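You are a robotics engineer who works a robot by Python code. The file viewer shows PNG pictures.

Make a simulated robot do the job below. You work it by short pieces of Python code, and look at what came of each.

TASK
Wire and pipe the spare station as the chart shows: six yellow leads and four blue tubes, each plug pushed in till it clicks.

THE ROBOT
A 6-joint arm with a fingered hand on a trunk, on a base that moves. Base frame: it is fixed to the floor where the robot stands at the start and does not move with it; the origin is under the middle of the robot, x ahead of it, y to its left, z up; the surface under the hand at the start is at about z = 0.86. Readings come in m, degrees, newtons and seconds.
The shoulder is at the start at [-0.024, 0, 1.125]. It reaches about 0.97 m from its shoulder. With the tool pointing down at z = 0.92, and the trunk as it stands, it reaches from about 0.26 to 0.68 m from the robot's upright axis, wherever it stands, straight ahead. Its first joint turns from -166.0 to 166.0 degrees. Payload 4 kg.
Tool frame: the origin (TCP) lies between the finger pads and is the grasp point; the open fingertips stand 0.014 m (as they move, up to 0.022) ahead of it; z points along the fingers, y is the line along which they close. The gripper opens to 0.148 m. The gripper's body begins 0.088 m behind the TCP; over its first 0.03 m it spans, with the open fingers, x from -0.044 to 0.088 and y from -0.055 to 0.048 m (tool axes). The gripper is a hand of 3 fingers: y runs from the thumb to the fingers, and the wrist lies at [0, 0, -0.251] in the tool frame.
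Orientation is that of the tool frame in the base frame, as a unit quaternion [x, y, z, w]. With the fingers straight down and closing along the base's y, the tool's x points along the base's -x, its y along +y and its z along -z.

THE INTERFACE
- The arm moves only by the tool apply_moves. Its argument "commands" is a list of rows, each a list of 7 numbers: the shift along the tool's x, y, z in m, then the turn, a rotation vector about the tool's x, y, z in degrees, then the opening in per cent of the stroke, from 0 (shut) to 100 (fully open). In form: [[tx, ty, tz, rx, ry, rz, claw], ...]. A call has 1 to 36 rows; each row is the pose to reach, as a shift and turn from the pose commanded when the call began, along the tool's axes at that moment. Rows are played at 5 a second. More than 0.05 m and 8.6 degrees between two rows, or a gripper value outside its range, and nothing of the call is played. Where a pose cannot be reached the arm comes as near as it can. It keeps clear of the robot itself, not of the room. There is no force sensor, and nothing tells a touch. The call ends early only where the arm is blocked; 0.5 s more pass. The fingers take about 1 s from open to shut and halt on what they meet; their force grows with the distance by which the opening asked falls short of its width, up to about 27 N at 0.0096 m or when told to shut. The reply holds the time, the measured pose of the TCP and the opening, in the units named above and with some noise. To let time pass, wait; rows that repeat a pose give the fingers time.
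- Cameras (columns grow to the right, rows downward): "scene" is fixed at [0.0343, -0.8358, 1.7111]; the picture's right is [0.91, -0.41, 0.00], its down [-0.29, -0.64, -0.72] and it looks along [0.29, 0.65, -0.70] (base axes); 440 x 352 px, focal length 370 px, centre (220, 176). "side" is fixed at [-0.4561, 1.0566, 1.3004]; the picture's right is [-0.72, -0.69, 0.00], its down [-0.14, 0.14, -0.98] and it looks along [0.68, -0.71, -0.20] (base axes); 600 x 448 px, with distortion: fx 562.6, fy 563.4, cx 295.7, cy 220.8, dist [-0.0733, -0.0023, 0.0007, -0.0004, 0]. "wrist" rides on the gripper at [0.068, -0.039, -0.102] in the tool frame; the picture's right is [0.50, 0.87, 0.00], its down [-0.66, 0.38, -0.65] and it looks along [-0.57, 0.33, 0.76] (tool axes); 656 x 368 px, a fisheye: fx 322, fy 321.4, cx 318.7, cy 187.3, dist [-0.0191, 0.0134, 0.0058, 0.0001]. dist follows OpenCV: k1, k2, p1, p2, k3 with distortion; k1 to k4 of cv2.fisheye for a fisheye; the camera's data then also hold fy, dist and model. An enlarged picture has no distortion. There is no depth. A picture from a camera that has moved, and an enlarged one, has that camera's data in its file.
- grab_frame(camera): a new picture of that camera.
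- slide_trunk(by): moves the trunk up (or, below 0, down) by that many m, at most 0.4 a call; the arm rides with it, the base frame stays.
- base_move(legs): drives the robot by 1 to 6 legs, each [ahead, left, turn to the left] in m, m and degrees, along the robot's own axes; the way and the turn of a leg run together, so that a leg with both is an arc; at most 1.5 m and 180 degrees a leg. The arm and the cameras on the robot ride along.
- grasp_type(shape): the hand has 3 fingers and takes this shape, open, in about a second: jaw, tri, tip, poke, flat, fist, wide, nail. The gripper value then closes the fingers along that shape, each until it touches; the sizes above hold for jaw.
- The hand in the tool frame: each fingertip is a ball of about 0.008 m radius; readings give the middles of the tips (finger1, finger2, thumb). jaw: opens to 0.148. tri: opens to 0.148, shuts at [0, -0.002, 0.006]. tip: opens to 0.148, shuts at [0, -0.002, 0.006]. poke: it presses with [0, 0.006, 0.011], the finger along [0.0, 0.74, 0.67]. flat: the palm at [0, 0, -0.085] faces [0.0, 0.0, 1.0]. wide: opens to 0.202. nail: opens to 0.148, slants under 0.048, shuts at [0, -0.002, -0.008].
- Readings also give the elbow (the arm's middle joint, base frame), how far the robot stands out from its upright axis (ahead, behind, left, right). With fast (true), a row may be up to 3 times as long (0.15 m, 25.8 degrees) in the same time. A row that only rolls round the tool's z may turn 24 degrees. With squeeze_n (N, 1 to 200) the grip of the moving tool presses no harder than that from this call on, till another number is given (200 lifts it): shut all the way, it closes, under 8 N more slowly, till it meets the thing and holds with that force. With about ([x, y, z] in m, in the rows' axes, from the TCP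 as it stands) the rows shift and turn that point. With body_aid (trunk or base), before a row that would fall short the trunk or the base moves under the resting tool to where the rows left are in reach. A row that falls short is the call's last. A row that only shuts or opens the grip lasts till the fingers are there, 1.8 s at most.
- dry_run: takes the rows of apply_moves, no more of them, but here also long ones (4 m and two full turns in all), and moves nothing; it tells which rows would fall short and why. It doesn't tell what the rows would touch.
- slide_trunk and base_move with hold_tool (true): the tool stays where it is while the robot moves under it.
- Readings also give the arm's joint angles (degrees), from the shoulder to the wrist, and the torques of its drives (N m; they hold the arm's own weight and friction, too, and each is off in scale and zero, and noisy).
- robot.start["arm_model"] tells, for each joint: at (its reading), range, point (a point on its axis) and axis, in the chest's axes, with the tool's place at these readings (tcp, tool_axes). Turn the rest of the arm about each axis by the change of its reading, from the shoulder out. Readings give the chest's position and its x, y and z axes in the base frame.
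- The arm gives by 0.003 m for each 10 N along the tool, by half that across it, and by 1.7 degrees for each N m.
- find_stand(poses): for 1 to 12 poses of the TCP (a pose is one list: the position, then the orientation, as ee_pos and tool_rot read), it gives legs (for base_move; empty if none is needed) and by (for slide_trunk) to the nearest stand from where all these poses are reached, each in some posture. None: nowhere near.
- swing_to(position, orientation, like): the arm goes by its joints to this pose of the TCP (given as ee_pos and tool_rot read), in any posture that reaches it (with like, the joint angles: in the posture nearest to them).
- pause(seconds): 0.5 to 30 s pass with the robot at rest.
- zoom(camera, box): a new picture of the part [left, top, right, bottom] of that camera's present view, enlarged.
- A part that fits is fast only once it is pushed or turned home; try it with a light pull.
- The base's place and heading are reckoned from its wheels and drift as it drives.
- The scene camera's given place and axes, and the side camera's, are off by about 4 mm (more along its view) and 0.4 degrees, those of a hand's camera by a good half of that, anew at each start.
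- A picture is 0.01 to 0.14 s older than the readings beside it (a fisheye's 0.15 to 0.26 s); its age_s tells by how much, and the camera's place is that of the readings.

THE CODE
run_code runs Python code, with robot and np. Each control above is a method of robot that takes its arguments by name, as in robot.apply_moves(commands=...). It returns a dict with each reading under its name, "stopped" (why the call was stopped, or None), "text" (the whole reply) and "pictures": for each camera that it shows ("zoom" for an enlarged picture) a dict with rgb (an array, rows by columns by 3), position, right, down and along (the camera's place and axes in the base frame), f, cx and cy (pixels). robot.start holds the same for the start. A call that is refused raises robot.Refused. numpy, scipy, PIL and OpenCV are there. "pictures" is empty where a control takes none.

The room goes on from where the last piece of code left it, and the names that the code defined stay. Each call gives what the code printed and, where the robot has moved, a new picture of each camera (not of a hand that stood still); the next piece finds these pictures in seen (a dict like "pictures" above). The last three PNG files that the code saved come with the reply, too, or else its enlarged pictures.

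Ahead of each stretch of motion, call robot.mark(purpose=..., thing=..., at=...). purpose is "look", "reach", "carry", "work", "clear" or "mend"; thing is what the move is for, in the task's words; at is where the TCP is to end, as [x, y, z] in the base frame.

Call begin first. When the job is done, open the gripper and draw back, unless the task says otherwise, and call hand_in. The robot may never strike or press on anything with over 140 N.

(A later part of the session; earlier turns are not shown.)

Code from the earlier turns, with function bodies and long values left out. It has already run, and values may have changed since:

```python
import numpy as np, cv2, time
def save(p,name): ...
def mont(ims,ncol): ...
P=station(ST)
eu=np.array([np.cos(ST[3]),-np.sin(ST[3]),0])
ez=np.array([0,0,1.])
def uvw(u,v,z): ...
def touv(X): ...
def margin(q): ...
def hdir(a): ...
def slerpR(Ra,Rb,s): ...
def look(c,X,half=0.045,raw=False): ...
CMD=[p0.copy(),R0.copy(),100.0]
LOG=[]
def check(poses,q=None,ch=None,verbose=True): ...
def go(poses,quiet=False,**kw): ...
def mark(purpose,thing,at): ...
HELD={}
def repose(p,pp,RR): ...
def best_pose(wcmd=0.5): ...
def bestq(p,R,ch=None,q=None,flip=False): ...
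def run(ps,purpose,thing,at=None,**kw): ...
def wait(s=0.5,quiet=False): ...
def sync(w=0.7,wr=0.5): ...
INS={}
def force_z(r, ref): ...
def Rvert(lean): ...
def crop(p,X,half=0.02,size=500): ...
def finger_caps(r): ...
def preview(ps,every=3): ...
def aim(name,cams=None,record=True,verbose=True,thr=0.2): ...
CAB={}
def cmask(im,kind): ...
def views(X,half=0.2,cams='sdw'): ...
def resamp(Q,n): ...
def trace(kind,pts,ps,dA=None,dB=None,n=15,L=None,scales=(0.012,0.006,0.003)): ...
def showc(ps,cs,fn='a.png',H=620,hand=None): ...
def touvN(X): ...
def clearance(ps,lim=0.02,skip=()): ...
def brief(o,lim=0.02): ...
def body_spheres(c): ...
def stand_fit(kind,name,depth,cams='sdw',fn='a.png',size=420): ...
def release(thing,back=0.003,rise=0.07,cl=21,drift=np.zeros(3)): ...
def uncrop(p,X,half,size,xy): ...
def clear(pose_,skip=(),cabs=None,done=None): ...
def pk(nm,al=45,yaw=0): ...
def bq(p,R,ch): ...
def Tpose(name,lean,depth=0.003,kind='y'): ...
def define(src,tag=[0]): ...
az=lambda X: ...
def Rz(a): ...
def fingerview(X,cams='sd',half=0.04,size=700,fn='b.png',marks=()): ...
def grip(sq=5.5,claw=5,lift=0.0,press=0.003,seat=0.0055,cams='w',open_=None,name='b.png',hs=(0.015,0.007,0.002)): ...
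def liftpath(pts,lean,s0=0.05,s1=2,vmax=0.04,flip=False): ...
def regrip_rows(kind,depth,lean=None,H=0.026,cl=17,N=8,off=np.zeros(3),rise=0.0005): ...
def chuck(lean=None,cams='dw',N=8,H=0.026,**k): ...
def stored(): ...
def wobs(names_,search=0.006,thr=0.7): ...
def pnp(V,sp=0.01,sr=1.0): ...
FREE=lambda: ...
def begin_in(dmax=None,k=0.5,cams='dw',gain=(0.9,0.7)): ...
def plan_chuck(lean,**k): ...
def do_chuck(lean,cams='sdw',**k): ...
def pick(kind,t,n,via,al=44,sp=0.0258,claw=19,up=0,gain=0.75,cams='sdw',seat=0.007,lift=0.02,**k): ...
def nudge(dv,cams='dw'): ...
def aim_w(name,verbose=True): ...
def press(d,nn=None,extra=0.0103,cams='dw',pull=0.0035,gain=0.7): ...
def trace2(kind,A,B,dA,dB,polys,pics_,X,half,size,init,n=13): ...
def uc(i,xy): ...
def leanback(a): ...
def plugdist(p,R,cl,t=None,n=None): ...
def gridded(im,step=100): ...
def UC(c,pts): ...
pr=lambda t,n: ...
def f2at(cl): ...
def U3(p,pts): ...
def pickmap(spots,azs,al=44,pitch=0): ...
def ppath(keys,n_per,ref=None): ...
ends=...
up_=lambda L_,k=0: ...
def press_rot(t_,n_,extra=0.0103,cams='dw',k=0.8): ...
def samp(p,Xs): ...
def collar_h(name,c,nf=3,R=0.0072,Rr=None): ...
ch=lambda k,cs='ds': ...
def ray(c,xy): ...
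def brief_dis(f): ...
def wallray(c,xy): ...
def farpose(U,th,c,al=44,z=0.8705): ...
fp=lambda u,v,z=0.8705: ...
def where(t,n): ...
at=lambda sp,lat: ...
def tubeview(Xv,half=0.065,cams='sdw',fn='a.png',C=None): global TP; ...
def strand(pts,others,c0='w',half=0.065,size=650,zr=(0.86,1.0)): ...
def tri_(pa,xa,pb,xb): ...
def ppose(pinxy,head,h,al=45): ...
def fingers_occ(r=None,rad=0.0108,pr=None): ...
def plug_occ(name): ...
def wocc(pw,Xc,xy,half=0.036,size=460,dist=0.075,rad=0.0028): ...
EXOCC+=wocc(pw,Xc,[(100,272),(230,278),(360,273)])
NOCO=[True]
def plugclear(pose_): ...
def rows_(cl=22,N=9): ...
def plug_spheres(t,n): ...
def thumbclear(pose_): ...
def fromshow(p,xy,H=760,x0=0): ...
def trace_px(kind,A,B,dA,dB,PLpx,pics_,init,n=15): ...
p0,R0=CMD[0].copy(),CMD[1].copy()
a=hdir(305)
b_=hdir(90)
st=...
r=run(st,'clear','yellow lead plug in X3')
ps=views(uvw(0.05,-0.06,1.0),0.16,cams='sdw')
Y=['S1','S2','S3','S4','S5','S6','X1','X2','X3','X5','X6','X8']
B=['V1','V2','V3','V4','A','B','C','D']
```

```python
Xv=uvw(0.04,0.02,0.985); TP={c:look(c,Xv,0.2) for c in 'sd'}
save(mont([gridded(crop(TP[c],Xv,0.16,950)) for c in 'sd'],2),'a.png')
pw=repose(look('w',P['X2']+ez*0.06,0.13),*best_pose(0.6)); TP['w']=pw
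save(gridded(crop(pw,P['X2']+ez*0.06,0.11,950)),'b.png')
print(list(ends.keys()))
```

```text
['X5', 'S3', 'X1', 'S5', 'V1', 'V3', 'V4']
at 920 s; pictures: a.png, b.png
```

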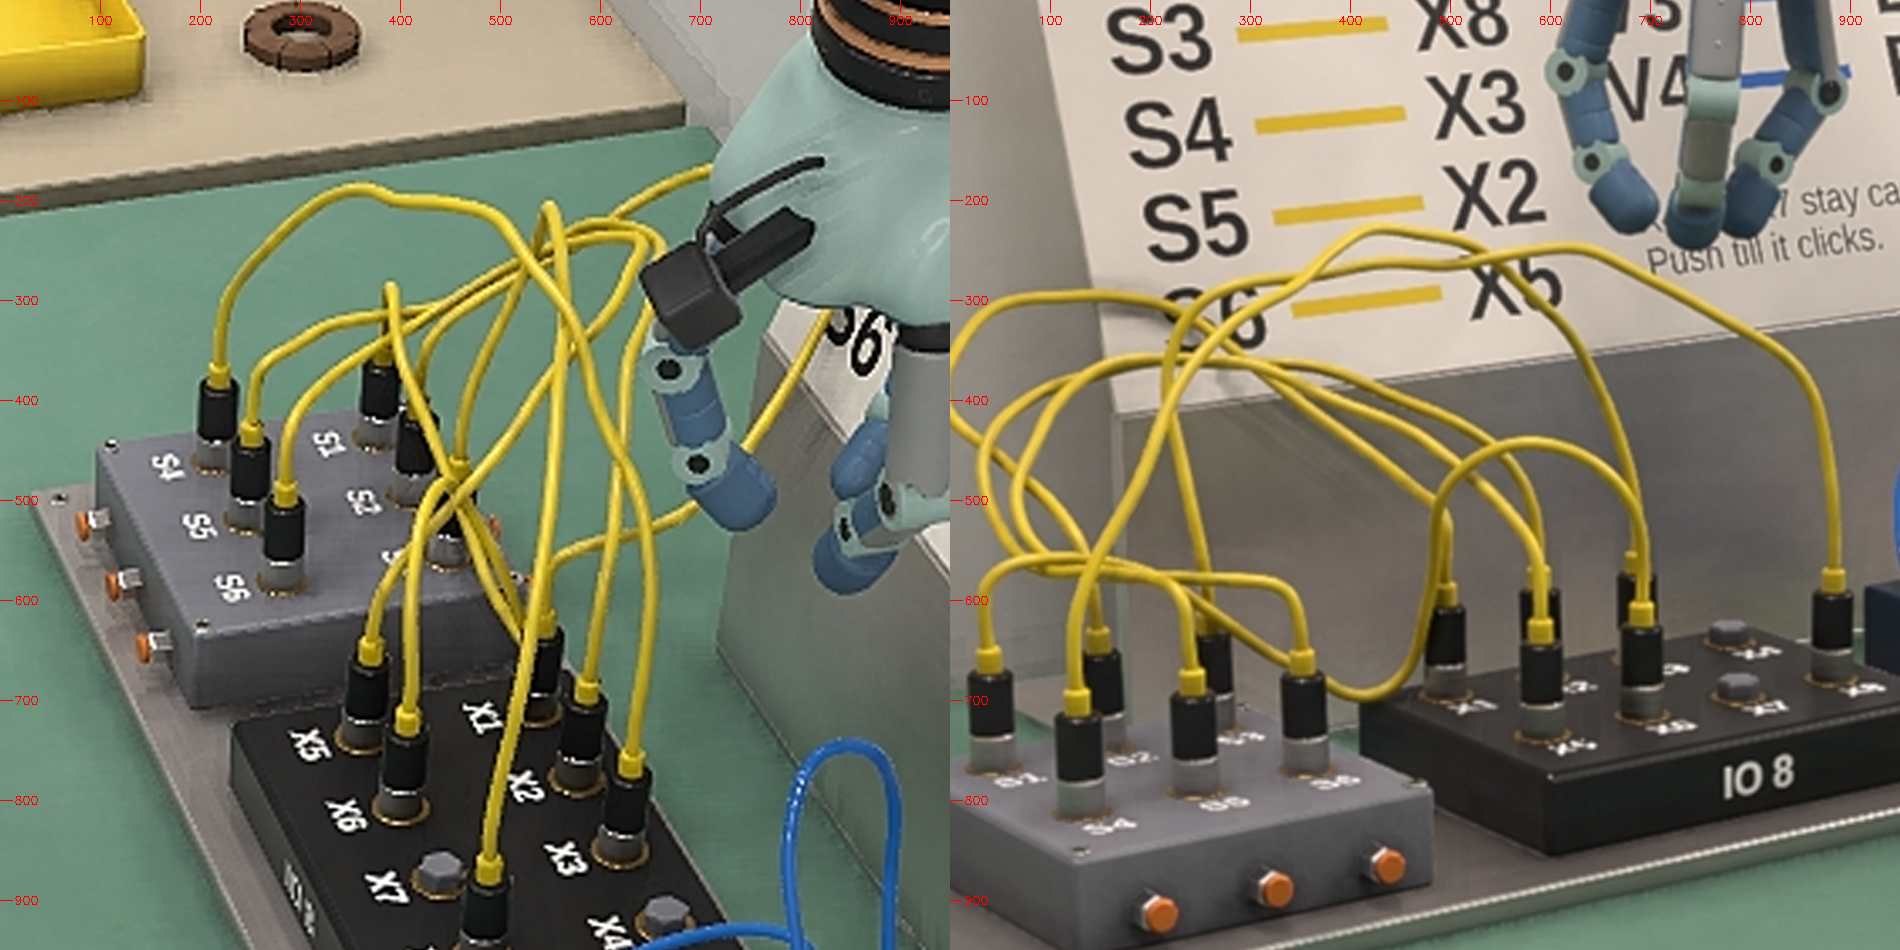

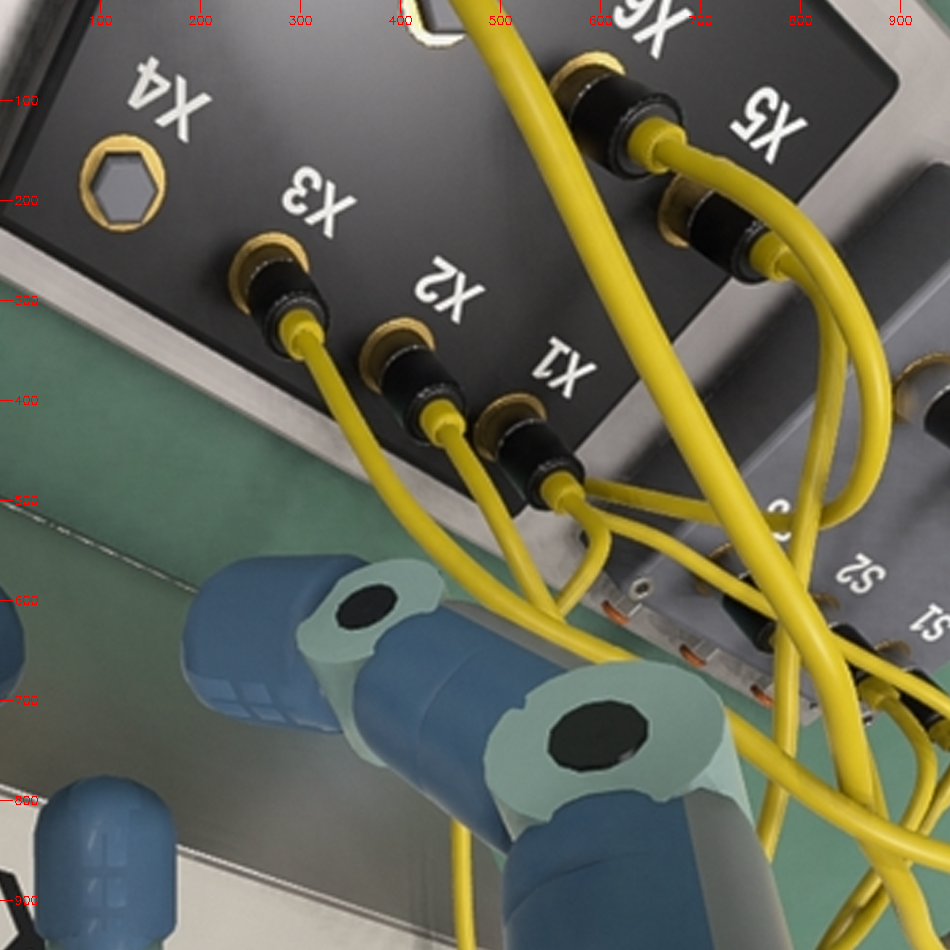

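```python
PLs={'Y4':({'s':[[(218,360),(228,300),(260,255),(305,213),(355,189),(400,202),(460,208),(505,228),(550,290),(585,380),(620,460),(647,520),(650,600),(640,700),(633,745)]],
 'd':[[(127,680),(130,620),(150,550),(190,475),(225,395),(270,335),(350,290),(400,245),(430,230),(500,240),(560,270),(620,335),(665,430),(688,520)]]},'S4','X3',[uvw(0.005,0.16,0.99),uvw(0.02,0.12,1.04),uvw(0.03,0.06,1.07),uvw(0.045,-0.01,1.06),uvw(0.06,-0.06,1.01)]),
 'S3':({'s':[[(460,450),(475,390),(505,315),(535,230),(548,205),(560,250),(563,350),(550,500),(528,650),(505,770),(490,850)]],
 'd':[[(258,570),(240,490),(220,400),(225,340),(260,295),(340,277),(430,265),(500,266),(570,252),(635,250),(720,295),(810,345),(860,400),(880,490),(884,560)]]},'S3','X8',None),
 'S5':({'s':[[(253,415),(262,370),(320,328),(400,315),(470,295),(540,255),(600,230),(650,238),(660,260),(632,350),(620,470),(605,580),(590,675)]],
 'd':[[(243,660),(235,610),(200,580),(130,565),(70,545),(32,480),(45,430),(110,385),(200,360),(300,362),(400,378),(500,420),(565,470),(588,530),(589,560)]]},'S5','X2',None),
 'X5':({'s':[[(287,475),(297,410),(350,360),(430,315),(520,260),(590,222),(630,228),(640,250),(610,310),(550,385),(490,470),(420,545),(382,600),(372,635)]],
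 'd':[[(352,640),(340,595),(290,578),(180,575),(110,560),(68,490),(90,425),(150,378),(240,358),(330,378),(430,420),(520,480),(580,550),(591,610)]]},'S6','X5',None),
 'S1':({'s':[[(388,330),(390,287),(402,360),(440,450),(480,540),(520,640),(505,580),(470,500),(445,485),(420,530),(412,620),(408,700)]],
 'd':[[(40,640),(42,590),(80,560),(150,562),(230,595),(320,655),(400,693),(450,680),(480,600),(488,510),(520,462),(585,442),(650,470),(690,530),(693,595)]]},'S1','X6',None)}
for k,(pl,a_,b_,init) in PLs.items():
    if init is None:
        C0=CAB[k]; C0=C0 if np.linalg.norm(C0[0]-P[a_])<np.linalg.norm(C0[-1]-P[a_]) else C0[::-1]; init=list(C0[8:-8:6])
    C=trace2('y',P[a_]+ez*0.04,P[b_]+ez*0.04,ez,ez,pl,TP,Xv,0.16,950,init,n=15); CAB[k]=C
    print(k,'len %.3f'%np.linalg.norm(np.diff(C,axis=0),axis=1).sum(),touvN(C[45::7]).round(3).tolist())
showc([TP['s'],TP['d'],TP['w']],[CAB[k] for k in ('Y4','S3','S5','X5','S1','X1')],'a.png',H=600)
for cl in (180,210,225,240,255,300):
    R_=Rvert(cl)
    for h,c in ((0.031,16),(0.06,18),(0.09,24)):
        p_=P['X2']+ez*h; q=bestq(p_,R_); print('chuck',cl,h,None if q is None else round(margin(q)),brief(clear((p_,R_,c),skip=('pX2',)),0.014))
```

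```text
Y4 len 0.402 [[0.043, 0.038, 1.069], [0.051, 0.008, 1.063], [0.054, -0.021, 1.05], [0.059, -0.045, 1.031], [0.067, -0.062, 1.007], [0.064, -0.075, 0.979], [0.062, -0.08, 0.949]]
S3 len 0.403 [[0.058, -0.002, 1.051], [0.044, -0.031, 1.056], [0.033, -0.06, 1.048], [0.021, -0.084, 1.03], [0.009, -0.108, 1.011], [0.002, -0.119, 0.982], [0.0, -0.12, 0.95]]
S5 len 0.397 [[0.131, 0.102, 1.013], [0.121, 0.073, 1.018], [0.104, 0.046, 1.016], [0.09, 0.019, 1.01], [0.079, -0.007, 0.997], [0.068, -0.03, 0.979], [0.062, -0.04, 0.95]]
X5 len 0.404 [[0.123, 0.092, 1.014], [0.107, 0.066, 1.02], [0.086, 0.046, 1.013], [0.063, 0.028, 1.003], [0.041, 0.013, 0.99], [0.017, 0.003, 0.974], [0.001, -0.0, 0.949]]
S1 len 0.385 [[0.058, 0.018, 0.913], [0.055, 0.01, 0.94], [0.041, 0.017, 0.965], [0.029, 0.008, 0.991], [0.011, -0.012, 0.996], [0.0, -0.034, 0.978], [-0.0, -0.04, 0.949]]
chuck 180 0.031 60 cY4 -24 cS3 -22 cS5 -9 cX1 -6 cS1 -1 pX1 3 pX3 3
chuck 180 0.06 61 cS5 -9 cY4 -8 cX1 -7 cS3 -7 cS1 9
chuck 180 0.09 58 cS5 -9 cY4 1 cS3 10 cX1 10
chuck 210 0.031 60 cY4 -24 cS3 -22 cX1 -11 pX1 -10 cS1 2 cX5 5 cS5 7
chuck 210 0.06 61 cS3 -9 cY4 -8 cX1 -5 cX5 1 pX1 10 cS5 10
chuck 210 0.09 58 cS3 -11 cY4 -2 cS5 3 cX5 9 cX1 11
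chuck 225 0.031 60 cY4 -24 cS3 -22 pX1 -5 cX1 -1 cS1 -0 cX5 -0 pX3 11
chuck 225 0.06 61 cY4 -13 cS3 -9 cX5 -2 cX1 2 cS1 7 pX1 11 cS5 11
chuck 225 0.09 58 cS3 -12 cY4 -10 cX5 7 cS5 8 cS1 13
chuck 240 0.031 60 cY4 -24 cS3 -22 cX5 -2 cS1 -1 pX1 3 pX3 4 cX1 9
chuck 240 0.06 61 cY4 -8 cS3 -7 cS1 -0 cX5 -0 cX1 10 cS5 11
chuck 240 0.09 58 cY4 -0 cS3 1 cS1 8 cX5 8 cS5 13
chuck 255 0.031 60 cY4 -24 cS3 -22 pX3 -2 cX5 -1 cS1 1 pX1 11 cX1 13
chuck 255 0.06 61 cY4 -13 cS3 -7 cS1 -5 cX5 5 cS5 11 pX3 11
chuck 255 0.09 58 cY4 -0 cS1 5 cS3 9 cS5 9 cX5 13
chuck 300 0.031 60 cY4 -24 cS3 -22 cS5 -9 cX1 -6 cS1 0 pX1 3 pX3 4 pX6 9
chuck 300 0.06 60 cS5 -9 cY4 -8 cX1 -7 cS3 -7 cS1 7
chuck 300 0.09 58 cS5 -9 cY4 0 cS3 9 cX1 10
at 920 s; pictures: a.png
```

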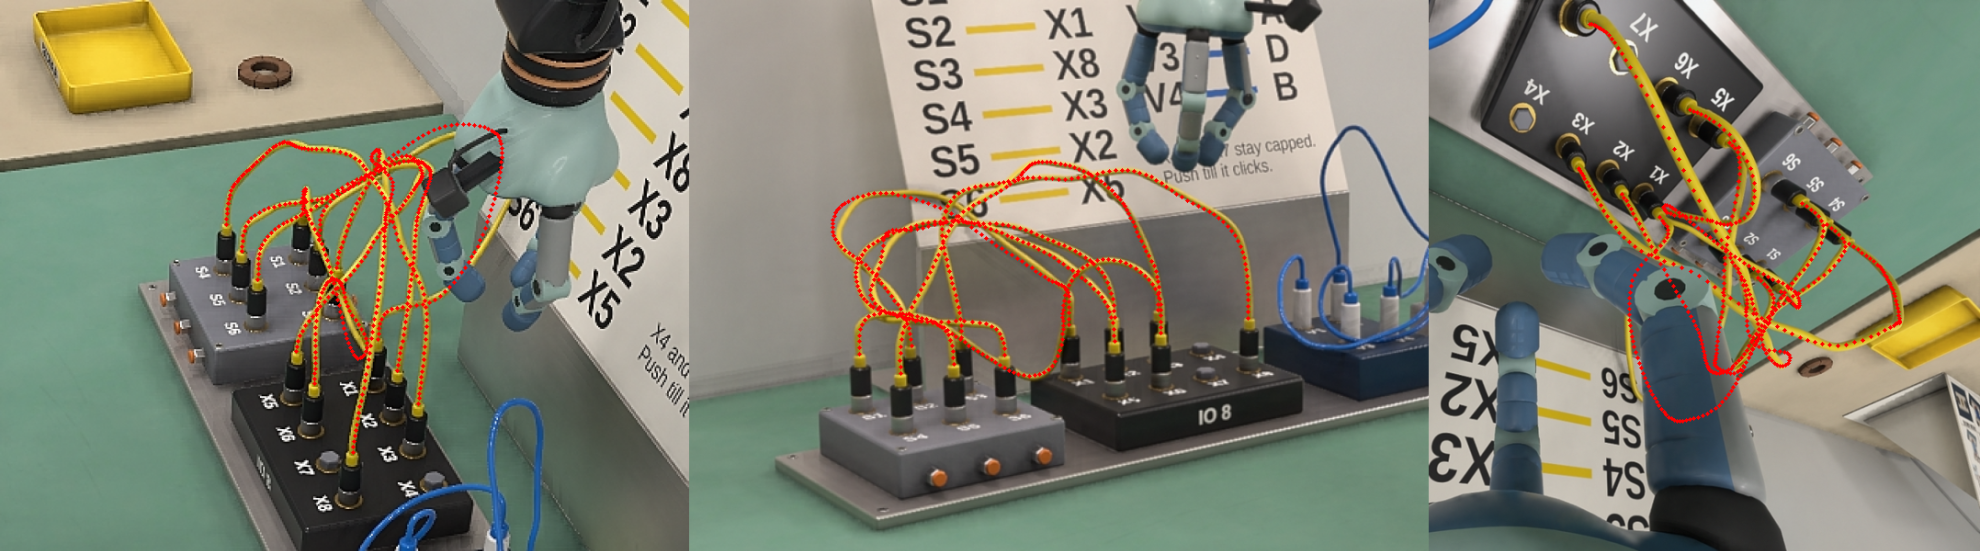

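```python
Rv=Rvert(240); R0=CMD[1].copy()
keys=[(uvw(0.078,-0.097,1.04),slerpR(R0,Rv,0.55)),(uvw(0.065,-0.074,1.005),Rv),(uvw(0.060,-0.052,0.979),Rv),(uvw(0.0615,-0.041,0.962),Rv),(P['X2']+ez*0.033,Rv)]
ps=kpath(keys,vmax=0.022)
def clawz(z): return float(np.interp(z,[0.94,0.96,0.98,1.0,1.05],[15.5,17,21,23,23]))
ps=[(p_,R_,clawz(p_[2])) for p_,R_,_ in ps]; PIN=ps
check(ps); armclear(ps)
def fclear(pose_):
    p,R,c=pose_; out=[]
    for nm_,caps in zip(('f30','f150','th'),[finger_caps(0.008+0.074*c/100)[i*3:i*3+3] for i in range(3)]):
        Sx=np.array([np.r_[a+(b-a)*s,rad] for a,b,rad in caps for s in np.linspace(0,1,8)]); X=p+Sx[:,:3]@R.T
        for k in ('Y4','S3','S5','X5','S1','X1'):
            D=np.linalg.norm(X[:,None]-CAB[k][None],axis=2)-Sx[:,3][:,None]-0.0025; i,j=np.unravel_index(D.argmin(),D.shape)
            if D.min()<0.003: out.append('%s/%s %.0f rel%s'%(nm_,k,D.min()*1000,((touv(CAB[k][j])-touv(X[i]))*1000).round(0).astype(int).tolist()))
    return out
for x in ps:
    o=clear(x); print(touv(x[0]).round(3),round(x[2]),brief({k:v for k,v in o.items() if k[0]!='c' or k=='chart'},0.012),fclear(x))
```

```text
rows 10 margin 47 maxstep 10 err 0.0000 q end [  1.  35.  87.   0.  50. -52.] min|q6| 50
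forearm mm(row):  | last elbow [-0.226 -0.079  1.375] wrist [ 0.062 -0.04   1.185]
[ 0.087 -0.118  1.058] 23  []
[ 0.082 -0.106  1.049] 23  []
[ 0.077 -0.095  1.038] 23  []
[ 0.071 -0.085  1.023] 23  ['f30/Y4 0 rel[10, 7, 0]', 'f30/S3 -8 rel[-4, 2, 0]']
[ 0.065 -0.075  1.006] 23  ['f30/Y4 2 rel[15, 2, -1]', 'f30/S3 -9 rel[4, 1, 2]']
[ 0.062 -0.061  0.99 ] 22  ['f30/Y4 2 rel[14, 1, -4]', 'f30/S3 -5 rel[6, -5, 2]']
[ 0.06  -0.048  0.974] 20  ['f30/Y4 1 rel[14, 0, 1]', 'f30/S3 -2 rel[10, -5, 1]', 'th/S3 3 rel[-13, 9, -1]']
[ 0.062 -0.041  0.956] 17 pX2 11 pX3 11 ['f30/Y4 -2 rel[10, -4, 4]', 'f30/S3 -3 rel[8, -5, 3]', 'f30/X5 -2 rel[1, 8, -8]', 'f30/S1 -3 rel[-7, 5, -5]', 'th/S3 2 rel[-13, 7, -1]']
[ 0.062 -0.04   0.94 ] 16 pX2 5 pX1 5 pX3 6 ['f30/X5 -4 rel[-7, 5, 4]', 'f30/S1 -3 rel[-3, 9, 5]']
[ 0.062 -0.04   0.934] 16 pX1 4 pX3 5 pX2 5 ['f30/X5 -3 rel[-4, 8, 4]', 'f30/S1 -2 rel[-4, 10, 3]']
at 920 s; pictures: none, as the robot has not moved
```

```python
keys=[(uvw(0.071,-0.098,1.042),slerpR(R0,Rv,0.6)),(uvw(0.060,-0.076,1.005),Rv),(uvw(0.059,-0.052,0.979),Rv),(uvw(0.0615,-0.041,0.962),Rv),(P['X2']+ez*0.033,Rv)]
ps=kpath(keys,vmax=0.02); ps=[(p_,R_,clawz(p_[2])) for p_,R_,_ in ps]; PIN=ps
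for x in ps[2:6]: print(touv(x[0]).round(3),fclear(x))
ref=LOG[-1]
r=run(ps,'reach','yellow lead plug in X2'); print(force_z(r,ref)); wait(0.5,True); sync(0.25,0.25)
HELD.update(kind='y',name='X2'); INS.update(name='X2',ref=LOG[-1])
EXOCC[:]=[(P[k]+ez*0.002,P[k]+ez*0.028,0.0088) for k in ('X5','X3')]+[(P[k]+ez*0.03,P[k]+ez*0.06,0.0052) for k in ('X5','X3')]
d,nn=standing('sdw',d0=0.0094)
ps=views(uvw(0.05,-0.03,0.98),0.12,cams='sdw'); showc(ps,[],fn='b.png')
```

```text
[ 0.072 -0.099  1.043] []
[ 0.066 -0.09   1.029] ['f30/S3 -8 rel[-3, 1, 1]']
[ 0.061 -0.081  1.013] ['f30/S3 -6 rel[6, -3, 3]']
[ 0.059 -0.07   0.998] ['f30/S3 -5 rel[8, -2, 2]']
rows 11 margin 47 maxstep 9 err 0.0000 q end [  1.  35.  87.   0.  50. -52.] min|q6| 50
t 922.7 stop None uvz [ 0.063  -0.0393  0.9338] err(world mm) [1.1 0.6 0.3] rot [-0.11  0.04  0.15] gap 0.0226
  tips [[16.5, 9.8, 5.8], [-16.9, 9.2, 5.4], [-0.5, -18.8, 5.9]] q [1.1, 35.1, 0.0, 86.9, 0.0, 50.4, -52.1] tq [-0.19, -21.11, 0.11, -6.25, 0.02, -0.03, 0.06]
[-0.3  0.1  0.9]
depth 9.95 top leans (u,v deg) [1.2 1.4] [(23, 23, 0.0), (20, 20, 0.03), (161, 170, 0.07)] [[0.0, -0.0, 0.0], [0.0, 0.0, 0.0], [-0.6, -0.7, -1.3]]
axis in hand [0.1 0.3]
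at 923 s; pictures: scene, wrist, side, a.png, b.png
```

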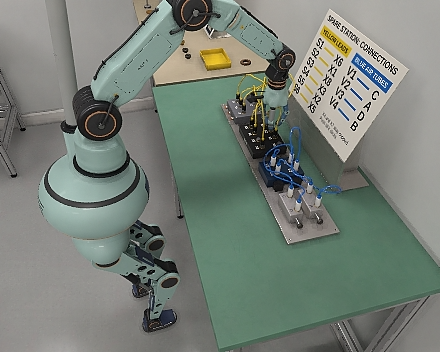

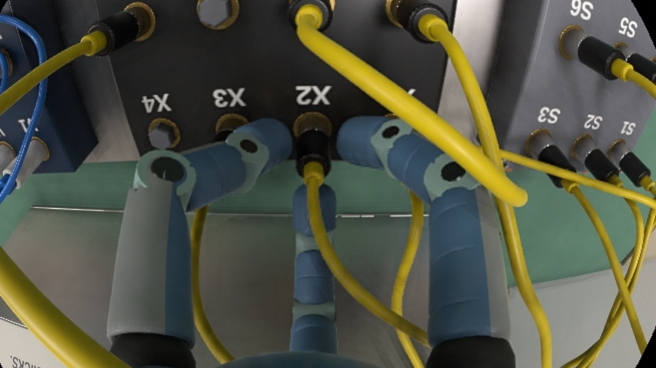

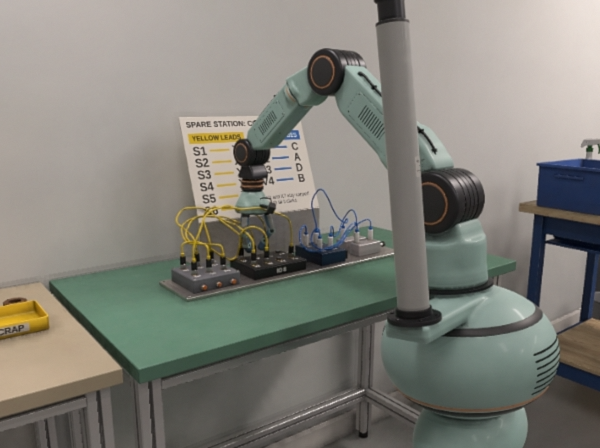

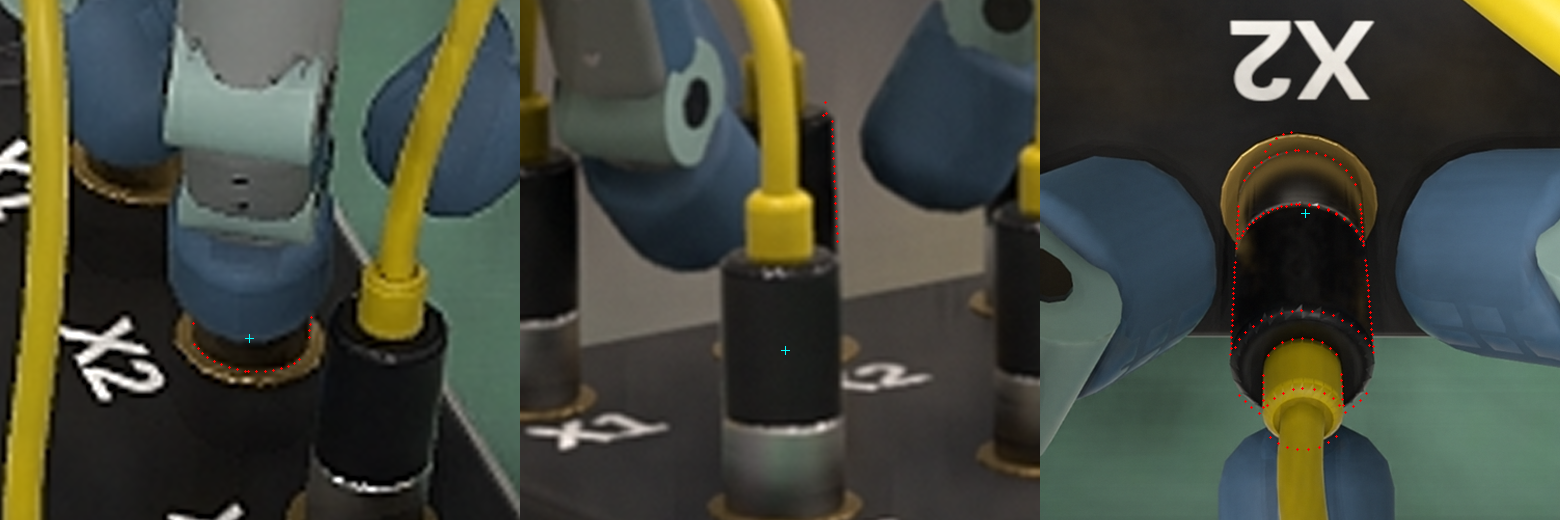

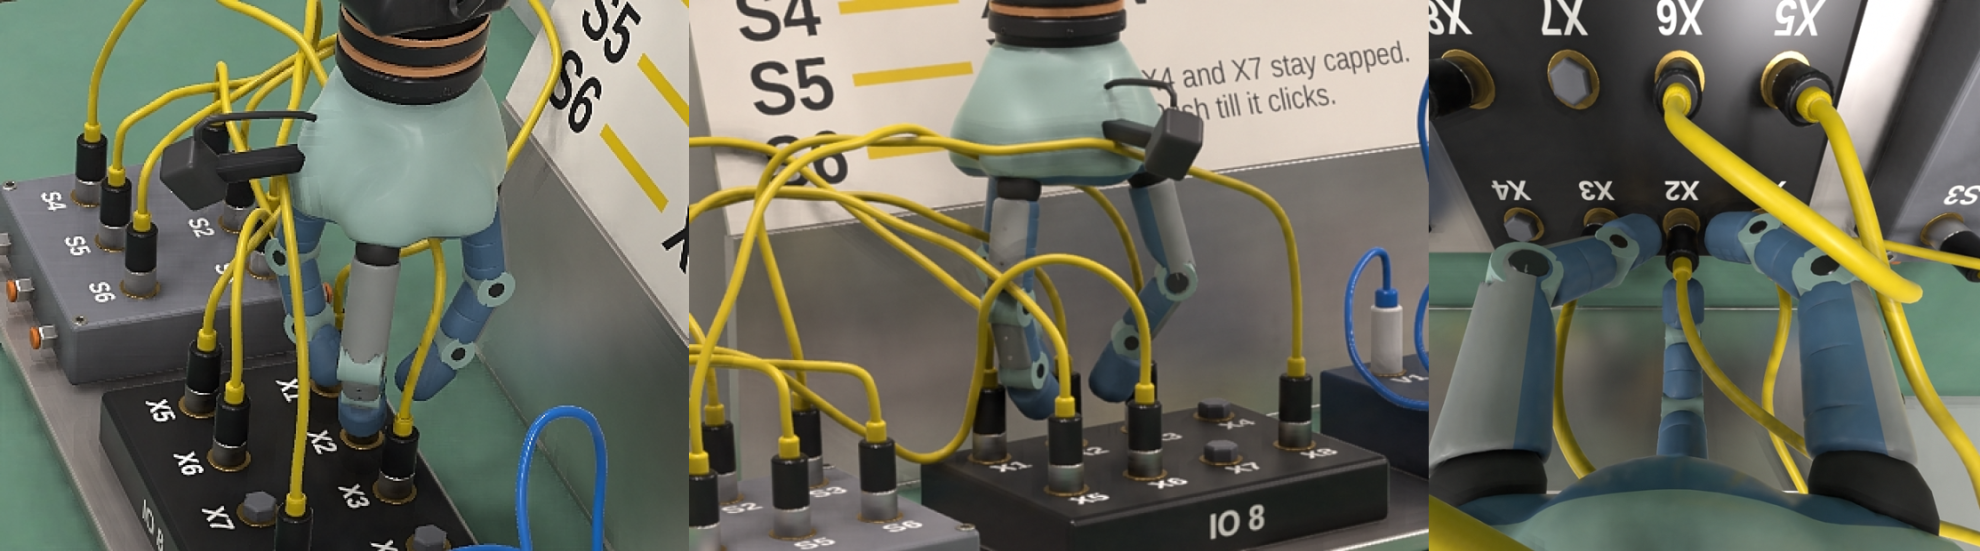

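```python
Xt=P['X2']+ez*0.028
def snap(): return crop(look('d',Xt,0.02),Xt,0.012,480).copy(), crop(look('s',P['X2'],0.02),P['X2'],0.012,480).copy()
S0_=snap()
p0,R0=CMD[0].copy(),CMD[1].copy(); mark('work','yellow lead plug into X2',p0-ez*0.001)
r=go([(p0,R0,2)]*2,squeeze_n=20); print(r['fingertips']); S1_=snap(); z0=r['ee_pos'][2]
r=go([(p0-ez*x,R0,2) for x in (0.001,0.004,0.0075,0.0102,0.011)]); print('push',force_z(r,INS['ref']),'hand moved %.1f'%((z0-r['ee_pos'][2])*1000)); S2_=snap()
out=light_pull('X2',cams='sdw',pull=0.0016); print(out); S3_=snap()
ims=[x[i] for i in (0,1) for x in (S0_,S1_,S2_,S3_)]
for im in ims:
    for y in range(40,480,40): cv2.line(im,(0,y),(12,y),(255,0,0),1); cv2.line(im,(468,y),(480,y),(255,0,0),1)
save(mont(ims,4),'b.png')
```

```text
t 925.2 stop None uvz [ 0.0632 -0.0398  0.9328] err(world mm) [ 1.  -0.1 -0.9] rot [-0.04  0.05  0.11] gap 0.0121
  tips [[11.4, 6.8, 6.5], [-9.3, 5.6, 5.2], [0.0, -12.5, 4.4]] q [1.1, 35.1, 0.0, 87.0, 0.0, 50.3, -52.1] tq [-0.31, -23.86, 0.02, -7.96, -0.07, -0.11, 0.03]
[[0.0114, 0.0068, 0.0065], [-0.0093, 0.0056, 0.0052], [0.0, -0.0125, 0.0044]]
t 926.5 stop None uvz [ 0.0632 -0.041   0.9312] err(world mm) [ 0.8 -1.3  8.5] rot [-0.05 -0.32  0.01] gap 0.0134
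  tips [[11.2, 7.4, 4.0], [-10.0, 6.4, 4.4], [-0.2, -12.9, 4.7]] q [1.2, 35.4, 0.0, 87.0, 0.0, 49.8, -52.2] tq [-0.56, -13.4, -0.29, -2.63, -0.01, -0.31, -0.04]
push [-1.6  0.5 14.4] hand moved 1.6
depth 10.38 top leans (u,v deg) [ 4.7 -0.8] [(21, 24, 0.02), (12, 12, 0.01), (100, 121, 0.16)] [[-0.0, 0.0, 0.0], [-0.0, 0.0, -0.0], [-4.3, 0.6, -3.1]]
t 927.6 stop None uvz [ 0.0627 -0.0397  0.932 ] err(world mm) [ 0.5  0.  -0.7] rot [-0.04  0.05  0.01] gap 0.0122
  tips [[10.6, 5.7, 5.2], [-10.3, 6.4, 5.6], [-0.3, -13.0, 4.9]] q [1.2, 35.2, 0.0, 86.9, 0.0, 50.3, -52.1] tq [-0.41, -22.79, -0.37, -7.79, -0.06, 0.14, 0.06]
pull force [-0.1  0.7 -3.9]
depth 10.22 top leans (u,v deg) [1.5 0.4] [(30, 30, 0.01), (15, 15, 0.05), (99, 103, 0.07)] [[0.0, 0.0, 0.0], [0.0, 0.0, -0.0], [-0.5, -0.4, -1.5]]
(np.float64(0.010378910685986065), np.float64(0.010221534594898496))
at 928 s; pictures: scene, wrist, side, a.png, b.png
```

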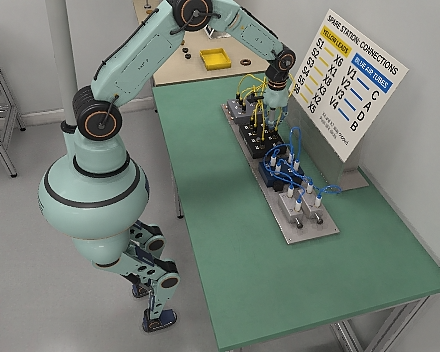

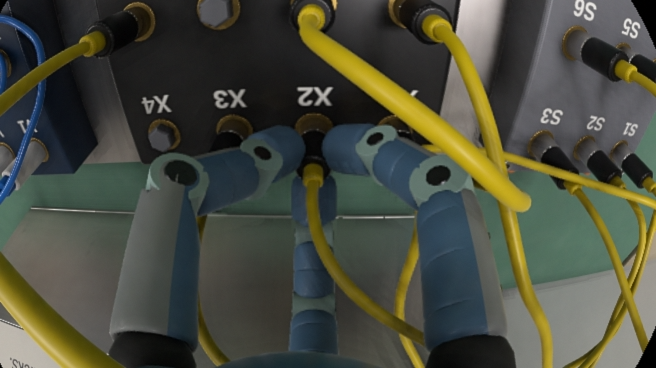

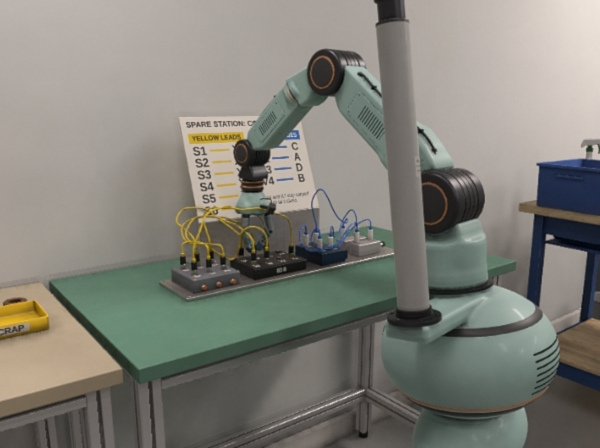

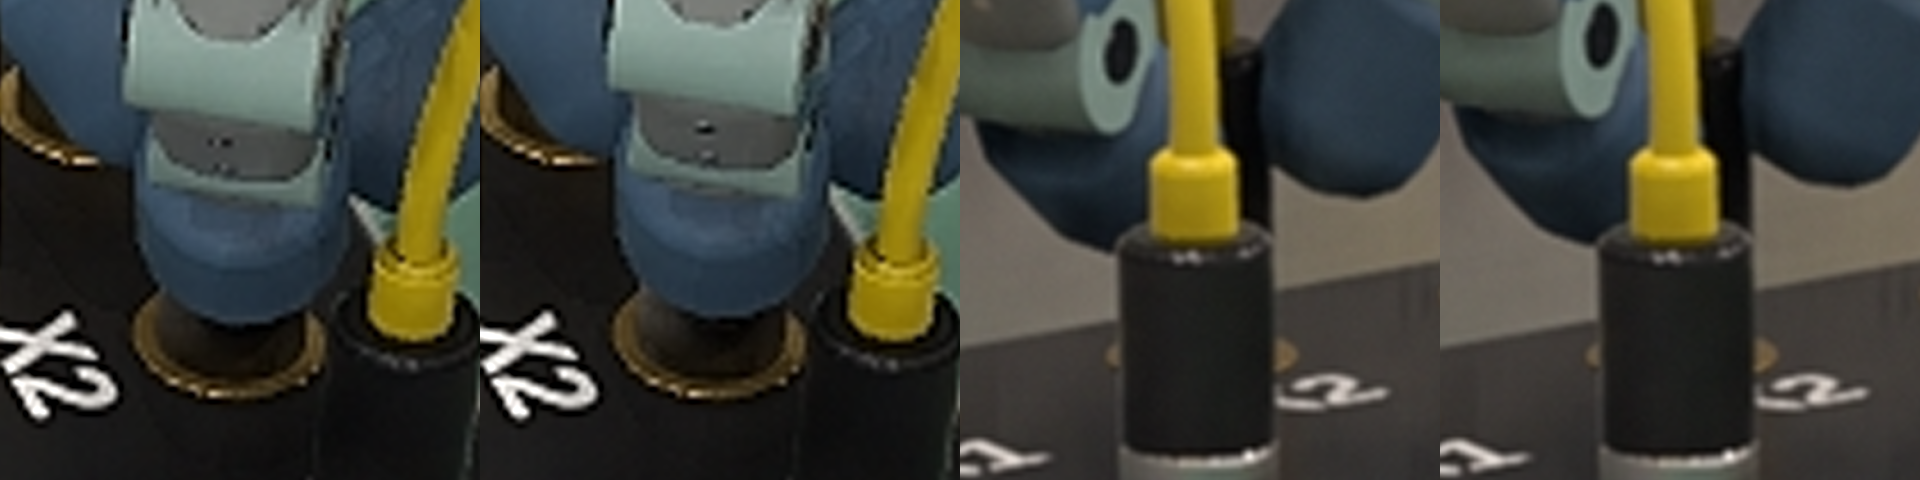

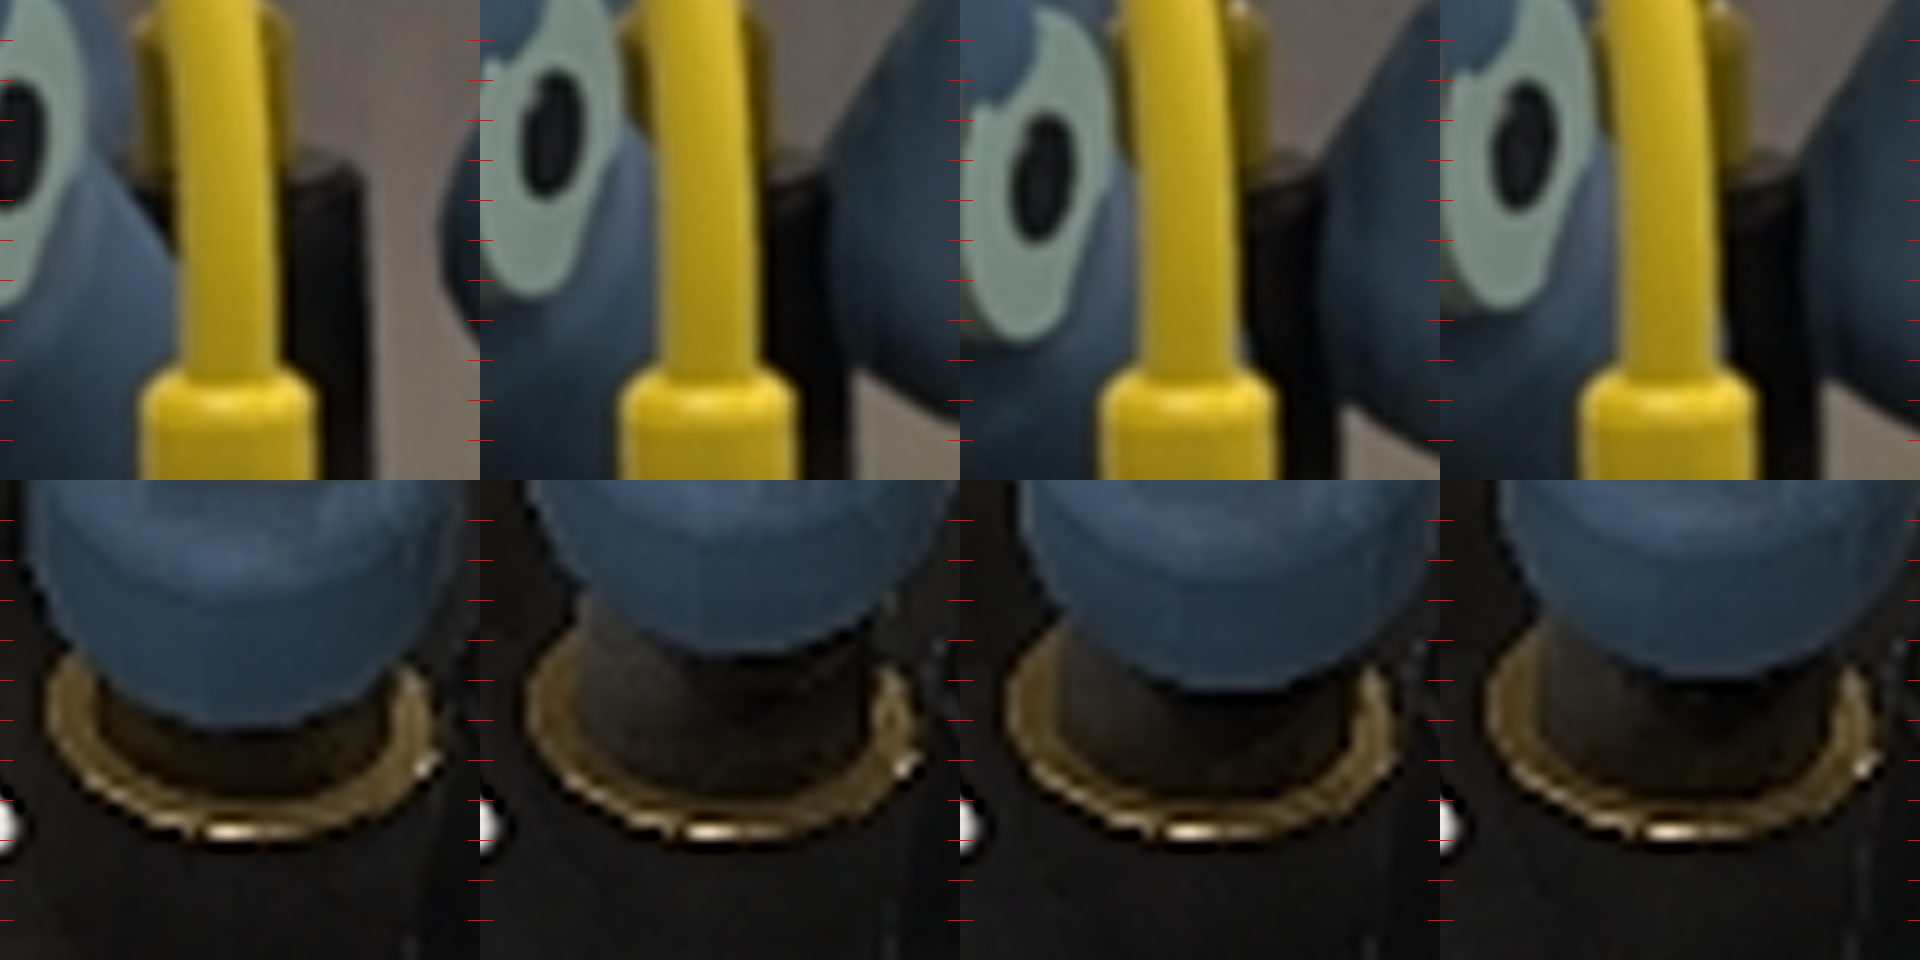

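```python
EXOCC[:]=[]
pe,Re,_=PIN[-1]
st=[(pe-ez*0.0015,Re,16),(pe,Re,16)]+[(p_,R_,c_) for p_,R_,c_ in PIN[-2:1:-1]]
for x in st: print(touv(x[0]).round(3),round(x[2]))
r=run(st,'clear','yellow lead plug in X2'); print(force_z(r,INS['ref'])); wait(0.5,True)
ps=views(uvw(0.05,-0.05,1.01),0.14,cams='sdw'); showc(ps,[],fn='b.png')
```

```text
[ 0.062 -0.04   0.932] 16
[ 0.062 -0.04   0.934] 16
[ 0.062 -0.04   0.939] 16
[ 0.062 -0.04   0.953] 16
[ 0.06  -0.045  0.971] 19
[ 0.059 -0.057  0.985] 21
[ 0.059 -0.07   0.998] 23
[ 0.061 -0.081  1.013] 23
[ 0.066 -0.09   1.029] 23
[ 0.072 -0.099  1.043] 23
rows 10 margin 52 maxstep 9 err 0.0000 q end [  9.  27.  81.   4.  63. -74.] min|q6| 50
t 930.7 stop None uvz [ 0.0724 -0.1003  1.0417] err(world mm) [ 0.6 -1.5 -1.2] rot [ 0.29 -0.1  -0.15] gap 0.0332
  tips [[20.9, 11.8, 6.6], [-21.5, 11.8, 5.6], [-0.3, -24.2, 5.8]] q [8.9, 27.8, 0.0, 80.6, 4.4, 63.6, -74.2] tq [0.11, -19.99, 0.34, -6.9, 0.06, 0.02, 0.04]
[-0.5  0.7  0.4]
at 931 s; pictures: scene, wrist, side, b.png
```

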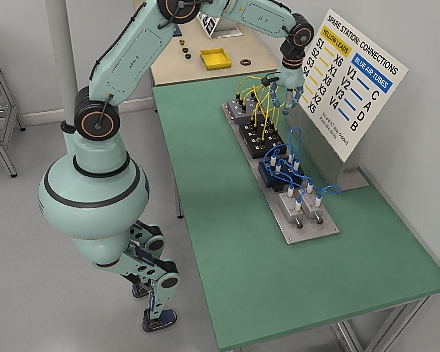

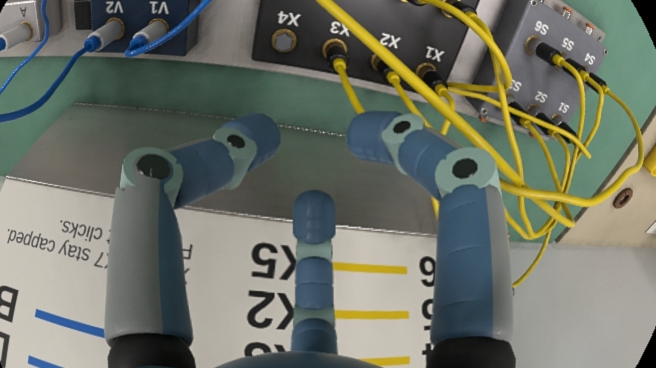

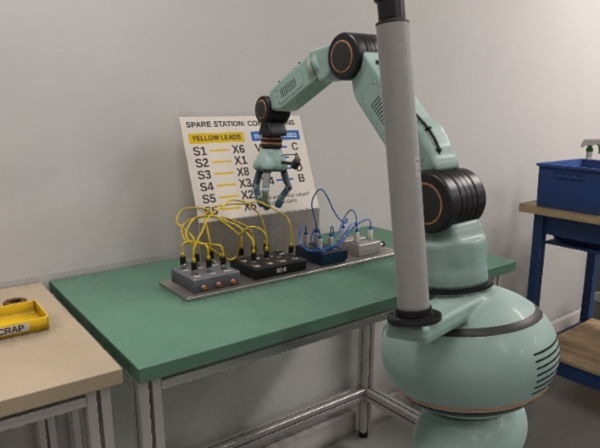

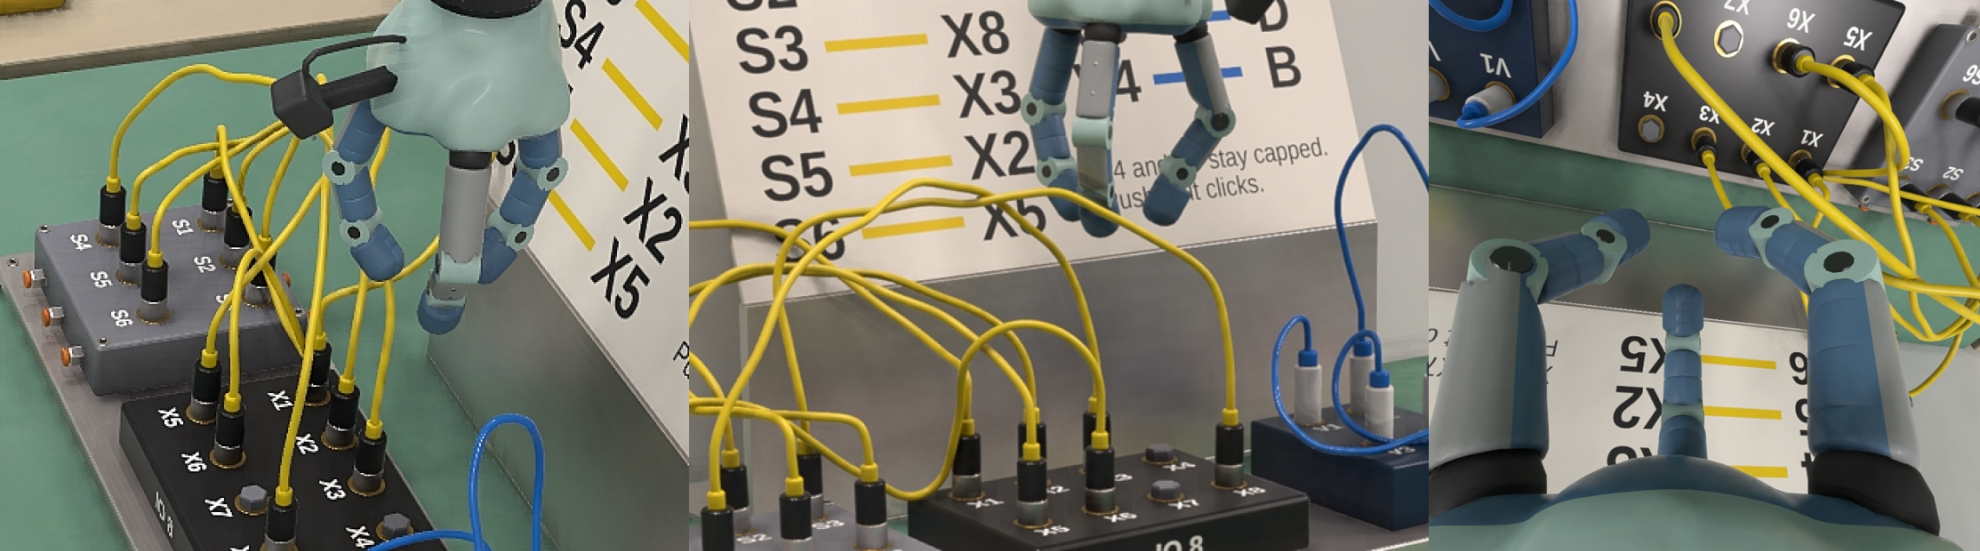

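```python
Rn=Rvert(262)
keys=[(uvw(0.07,-0.108,1.09),slerpR(CMD[1],Rn,0.2)),(uvw(0.03,-0.115,1.138),slerpR(CMD[1],Rn,0.55)),(uvw(-0.05,-0.12,1.155),Rn),(uvw(-0.13,-0.12,1.155),Rn)]
ps=kpath(keys,vmax=0.04); ps=[(p_,R_,float(np.interp(-touv(p_)[0],[-0.055,0.06],[23,100]))) for p_,R_,_ in ps]
check(ps); clearance(ps,lim=0.04); armclear(ps)
r=run(ps,'clear','spare station'); wait(0.5,True)
for n_ in Y:
    s=collar_h(n_,'s'); d_=collar_h(n_,'d'); o,_=depth_of(n_)
    print(n_,'collar s %.2f d %.2f'%(s[0],d_[0]),'depth-NOSE',[float(x) for x in o])
for n_ in B:
    o,_=depth_of(n_); print(n_,[float(x) for x in o])
feet(Y+B,'s','a.png',ncol=5,size=380)
ps=[look('s',uvw(0.04,-0.11,0.95),0.3),look('d',uvw(0.06,-0.1,1.03),0.3)]; showc(ps,[],fn='b.png',H=760)
```

```text
rows 9 margin 35 maxstep 7 err 0.0000 q end [ 10.  -7. 112.   1.  68. -84.] min|q6| 66
clear mm(row): cS3 10(0) cY4 27(0)
forearm mm(row):  | last elbow [-0.464 -0.111  1.5  ] wrist [-0.13  -0.12   1.406]
rows 9 margin 35 maxstep 7 err 0.0000 q end [ 10.  -7. 112.   1.  68. -84.] min|q6| 66
t 933.5 stop None uvz [-0.1289 -0.1213  1.1547] err(world mm) [ 0.9 -1.5 -0.3] rot [ 0.02  0.11 -0.05] gap 0.1469
  tips [[70.2, 40.8, 6.6], [-71.4, 40.5, 6.1], [-0.5, -82.5, 5.1]] q [10.5, -7.0, 0.0, 111.7, 1.5, 67.9, -83.8] tq [-0.47, -9.34, 0.29, -7.25, -0.08, 0.17, 0.08]
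S1 collar s 12.10 d 11.85 depth-NOSE [-0.02, 0.15]
S2 collar s 12.93 d 12.40 depth-NOSE [-0.66, -0.09]
S3 collar s 12.65 d 12.45 depth-NOSE [-0.6, -0.23]
S4 collar s 12.35 d 11.85 depth-NOSE [-0.02, 0.17]
S5 collar s 12.38 d 11.90 depth-NOSE [-0.14, 0.19]
S6 collar s 12.65 d 12.00 depth-NOSE [-0.45, 0.08]
X1 collar s 12.20 d 12.35 depth-NOSE [-0.32, -0.28]
X2 collar s 12.25 d 12.47 depth-NOSE [-0.1, 0.41]
X3 collar s 11.77 d 12.65 depth-NOSE [0.02, 0.89]
X5 collar s 12.30 d 12.32 depth-NOSE [-0.14, -0.34]
X6 collar s 11.90 d 12.00 depth-NOSE [-0.05, 0.01]
X8 collar s 12.00 d 11.95 depth-NOSE [-0.04, -0.17]
V1 [-0.26, -0.19]
V2 [-0.79, -0.69]
V3 [-0.32, -0.3]
V4 [-0.19, -0.54]
A [-0.3, -1.04]
B [-0.52, -0.64]
C [-0.31, -0.34]
D [-0.08, -0.2]
at 934 s; pictures: scene, wrist, side, a.png, b.png
```

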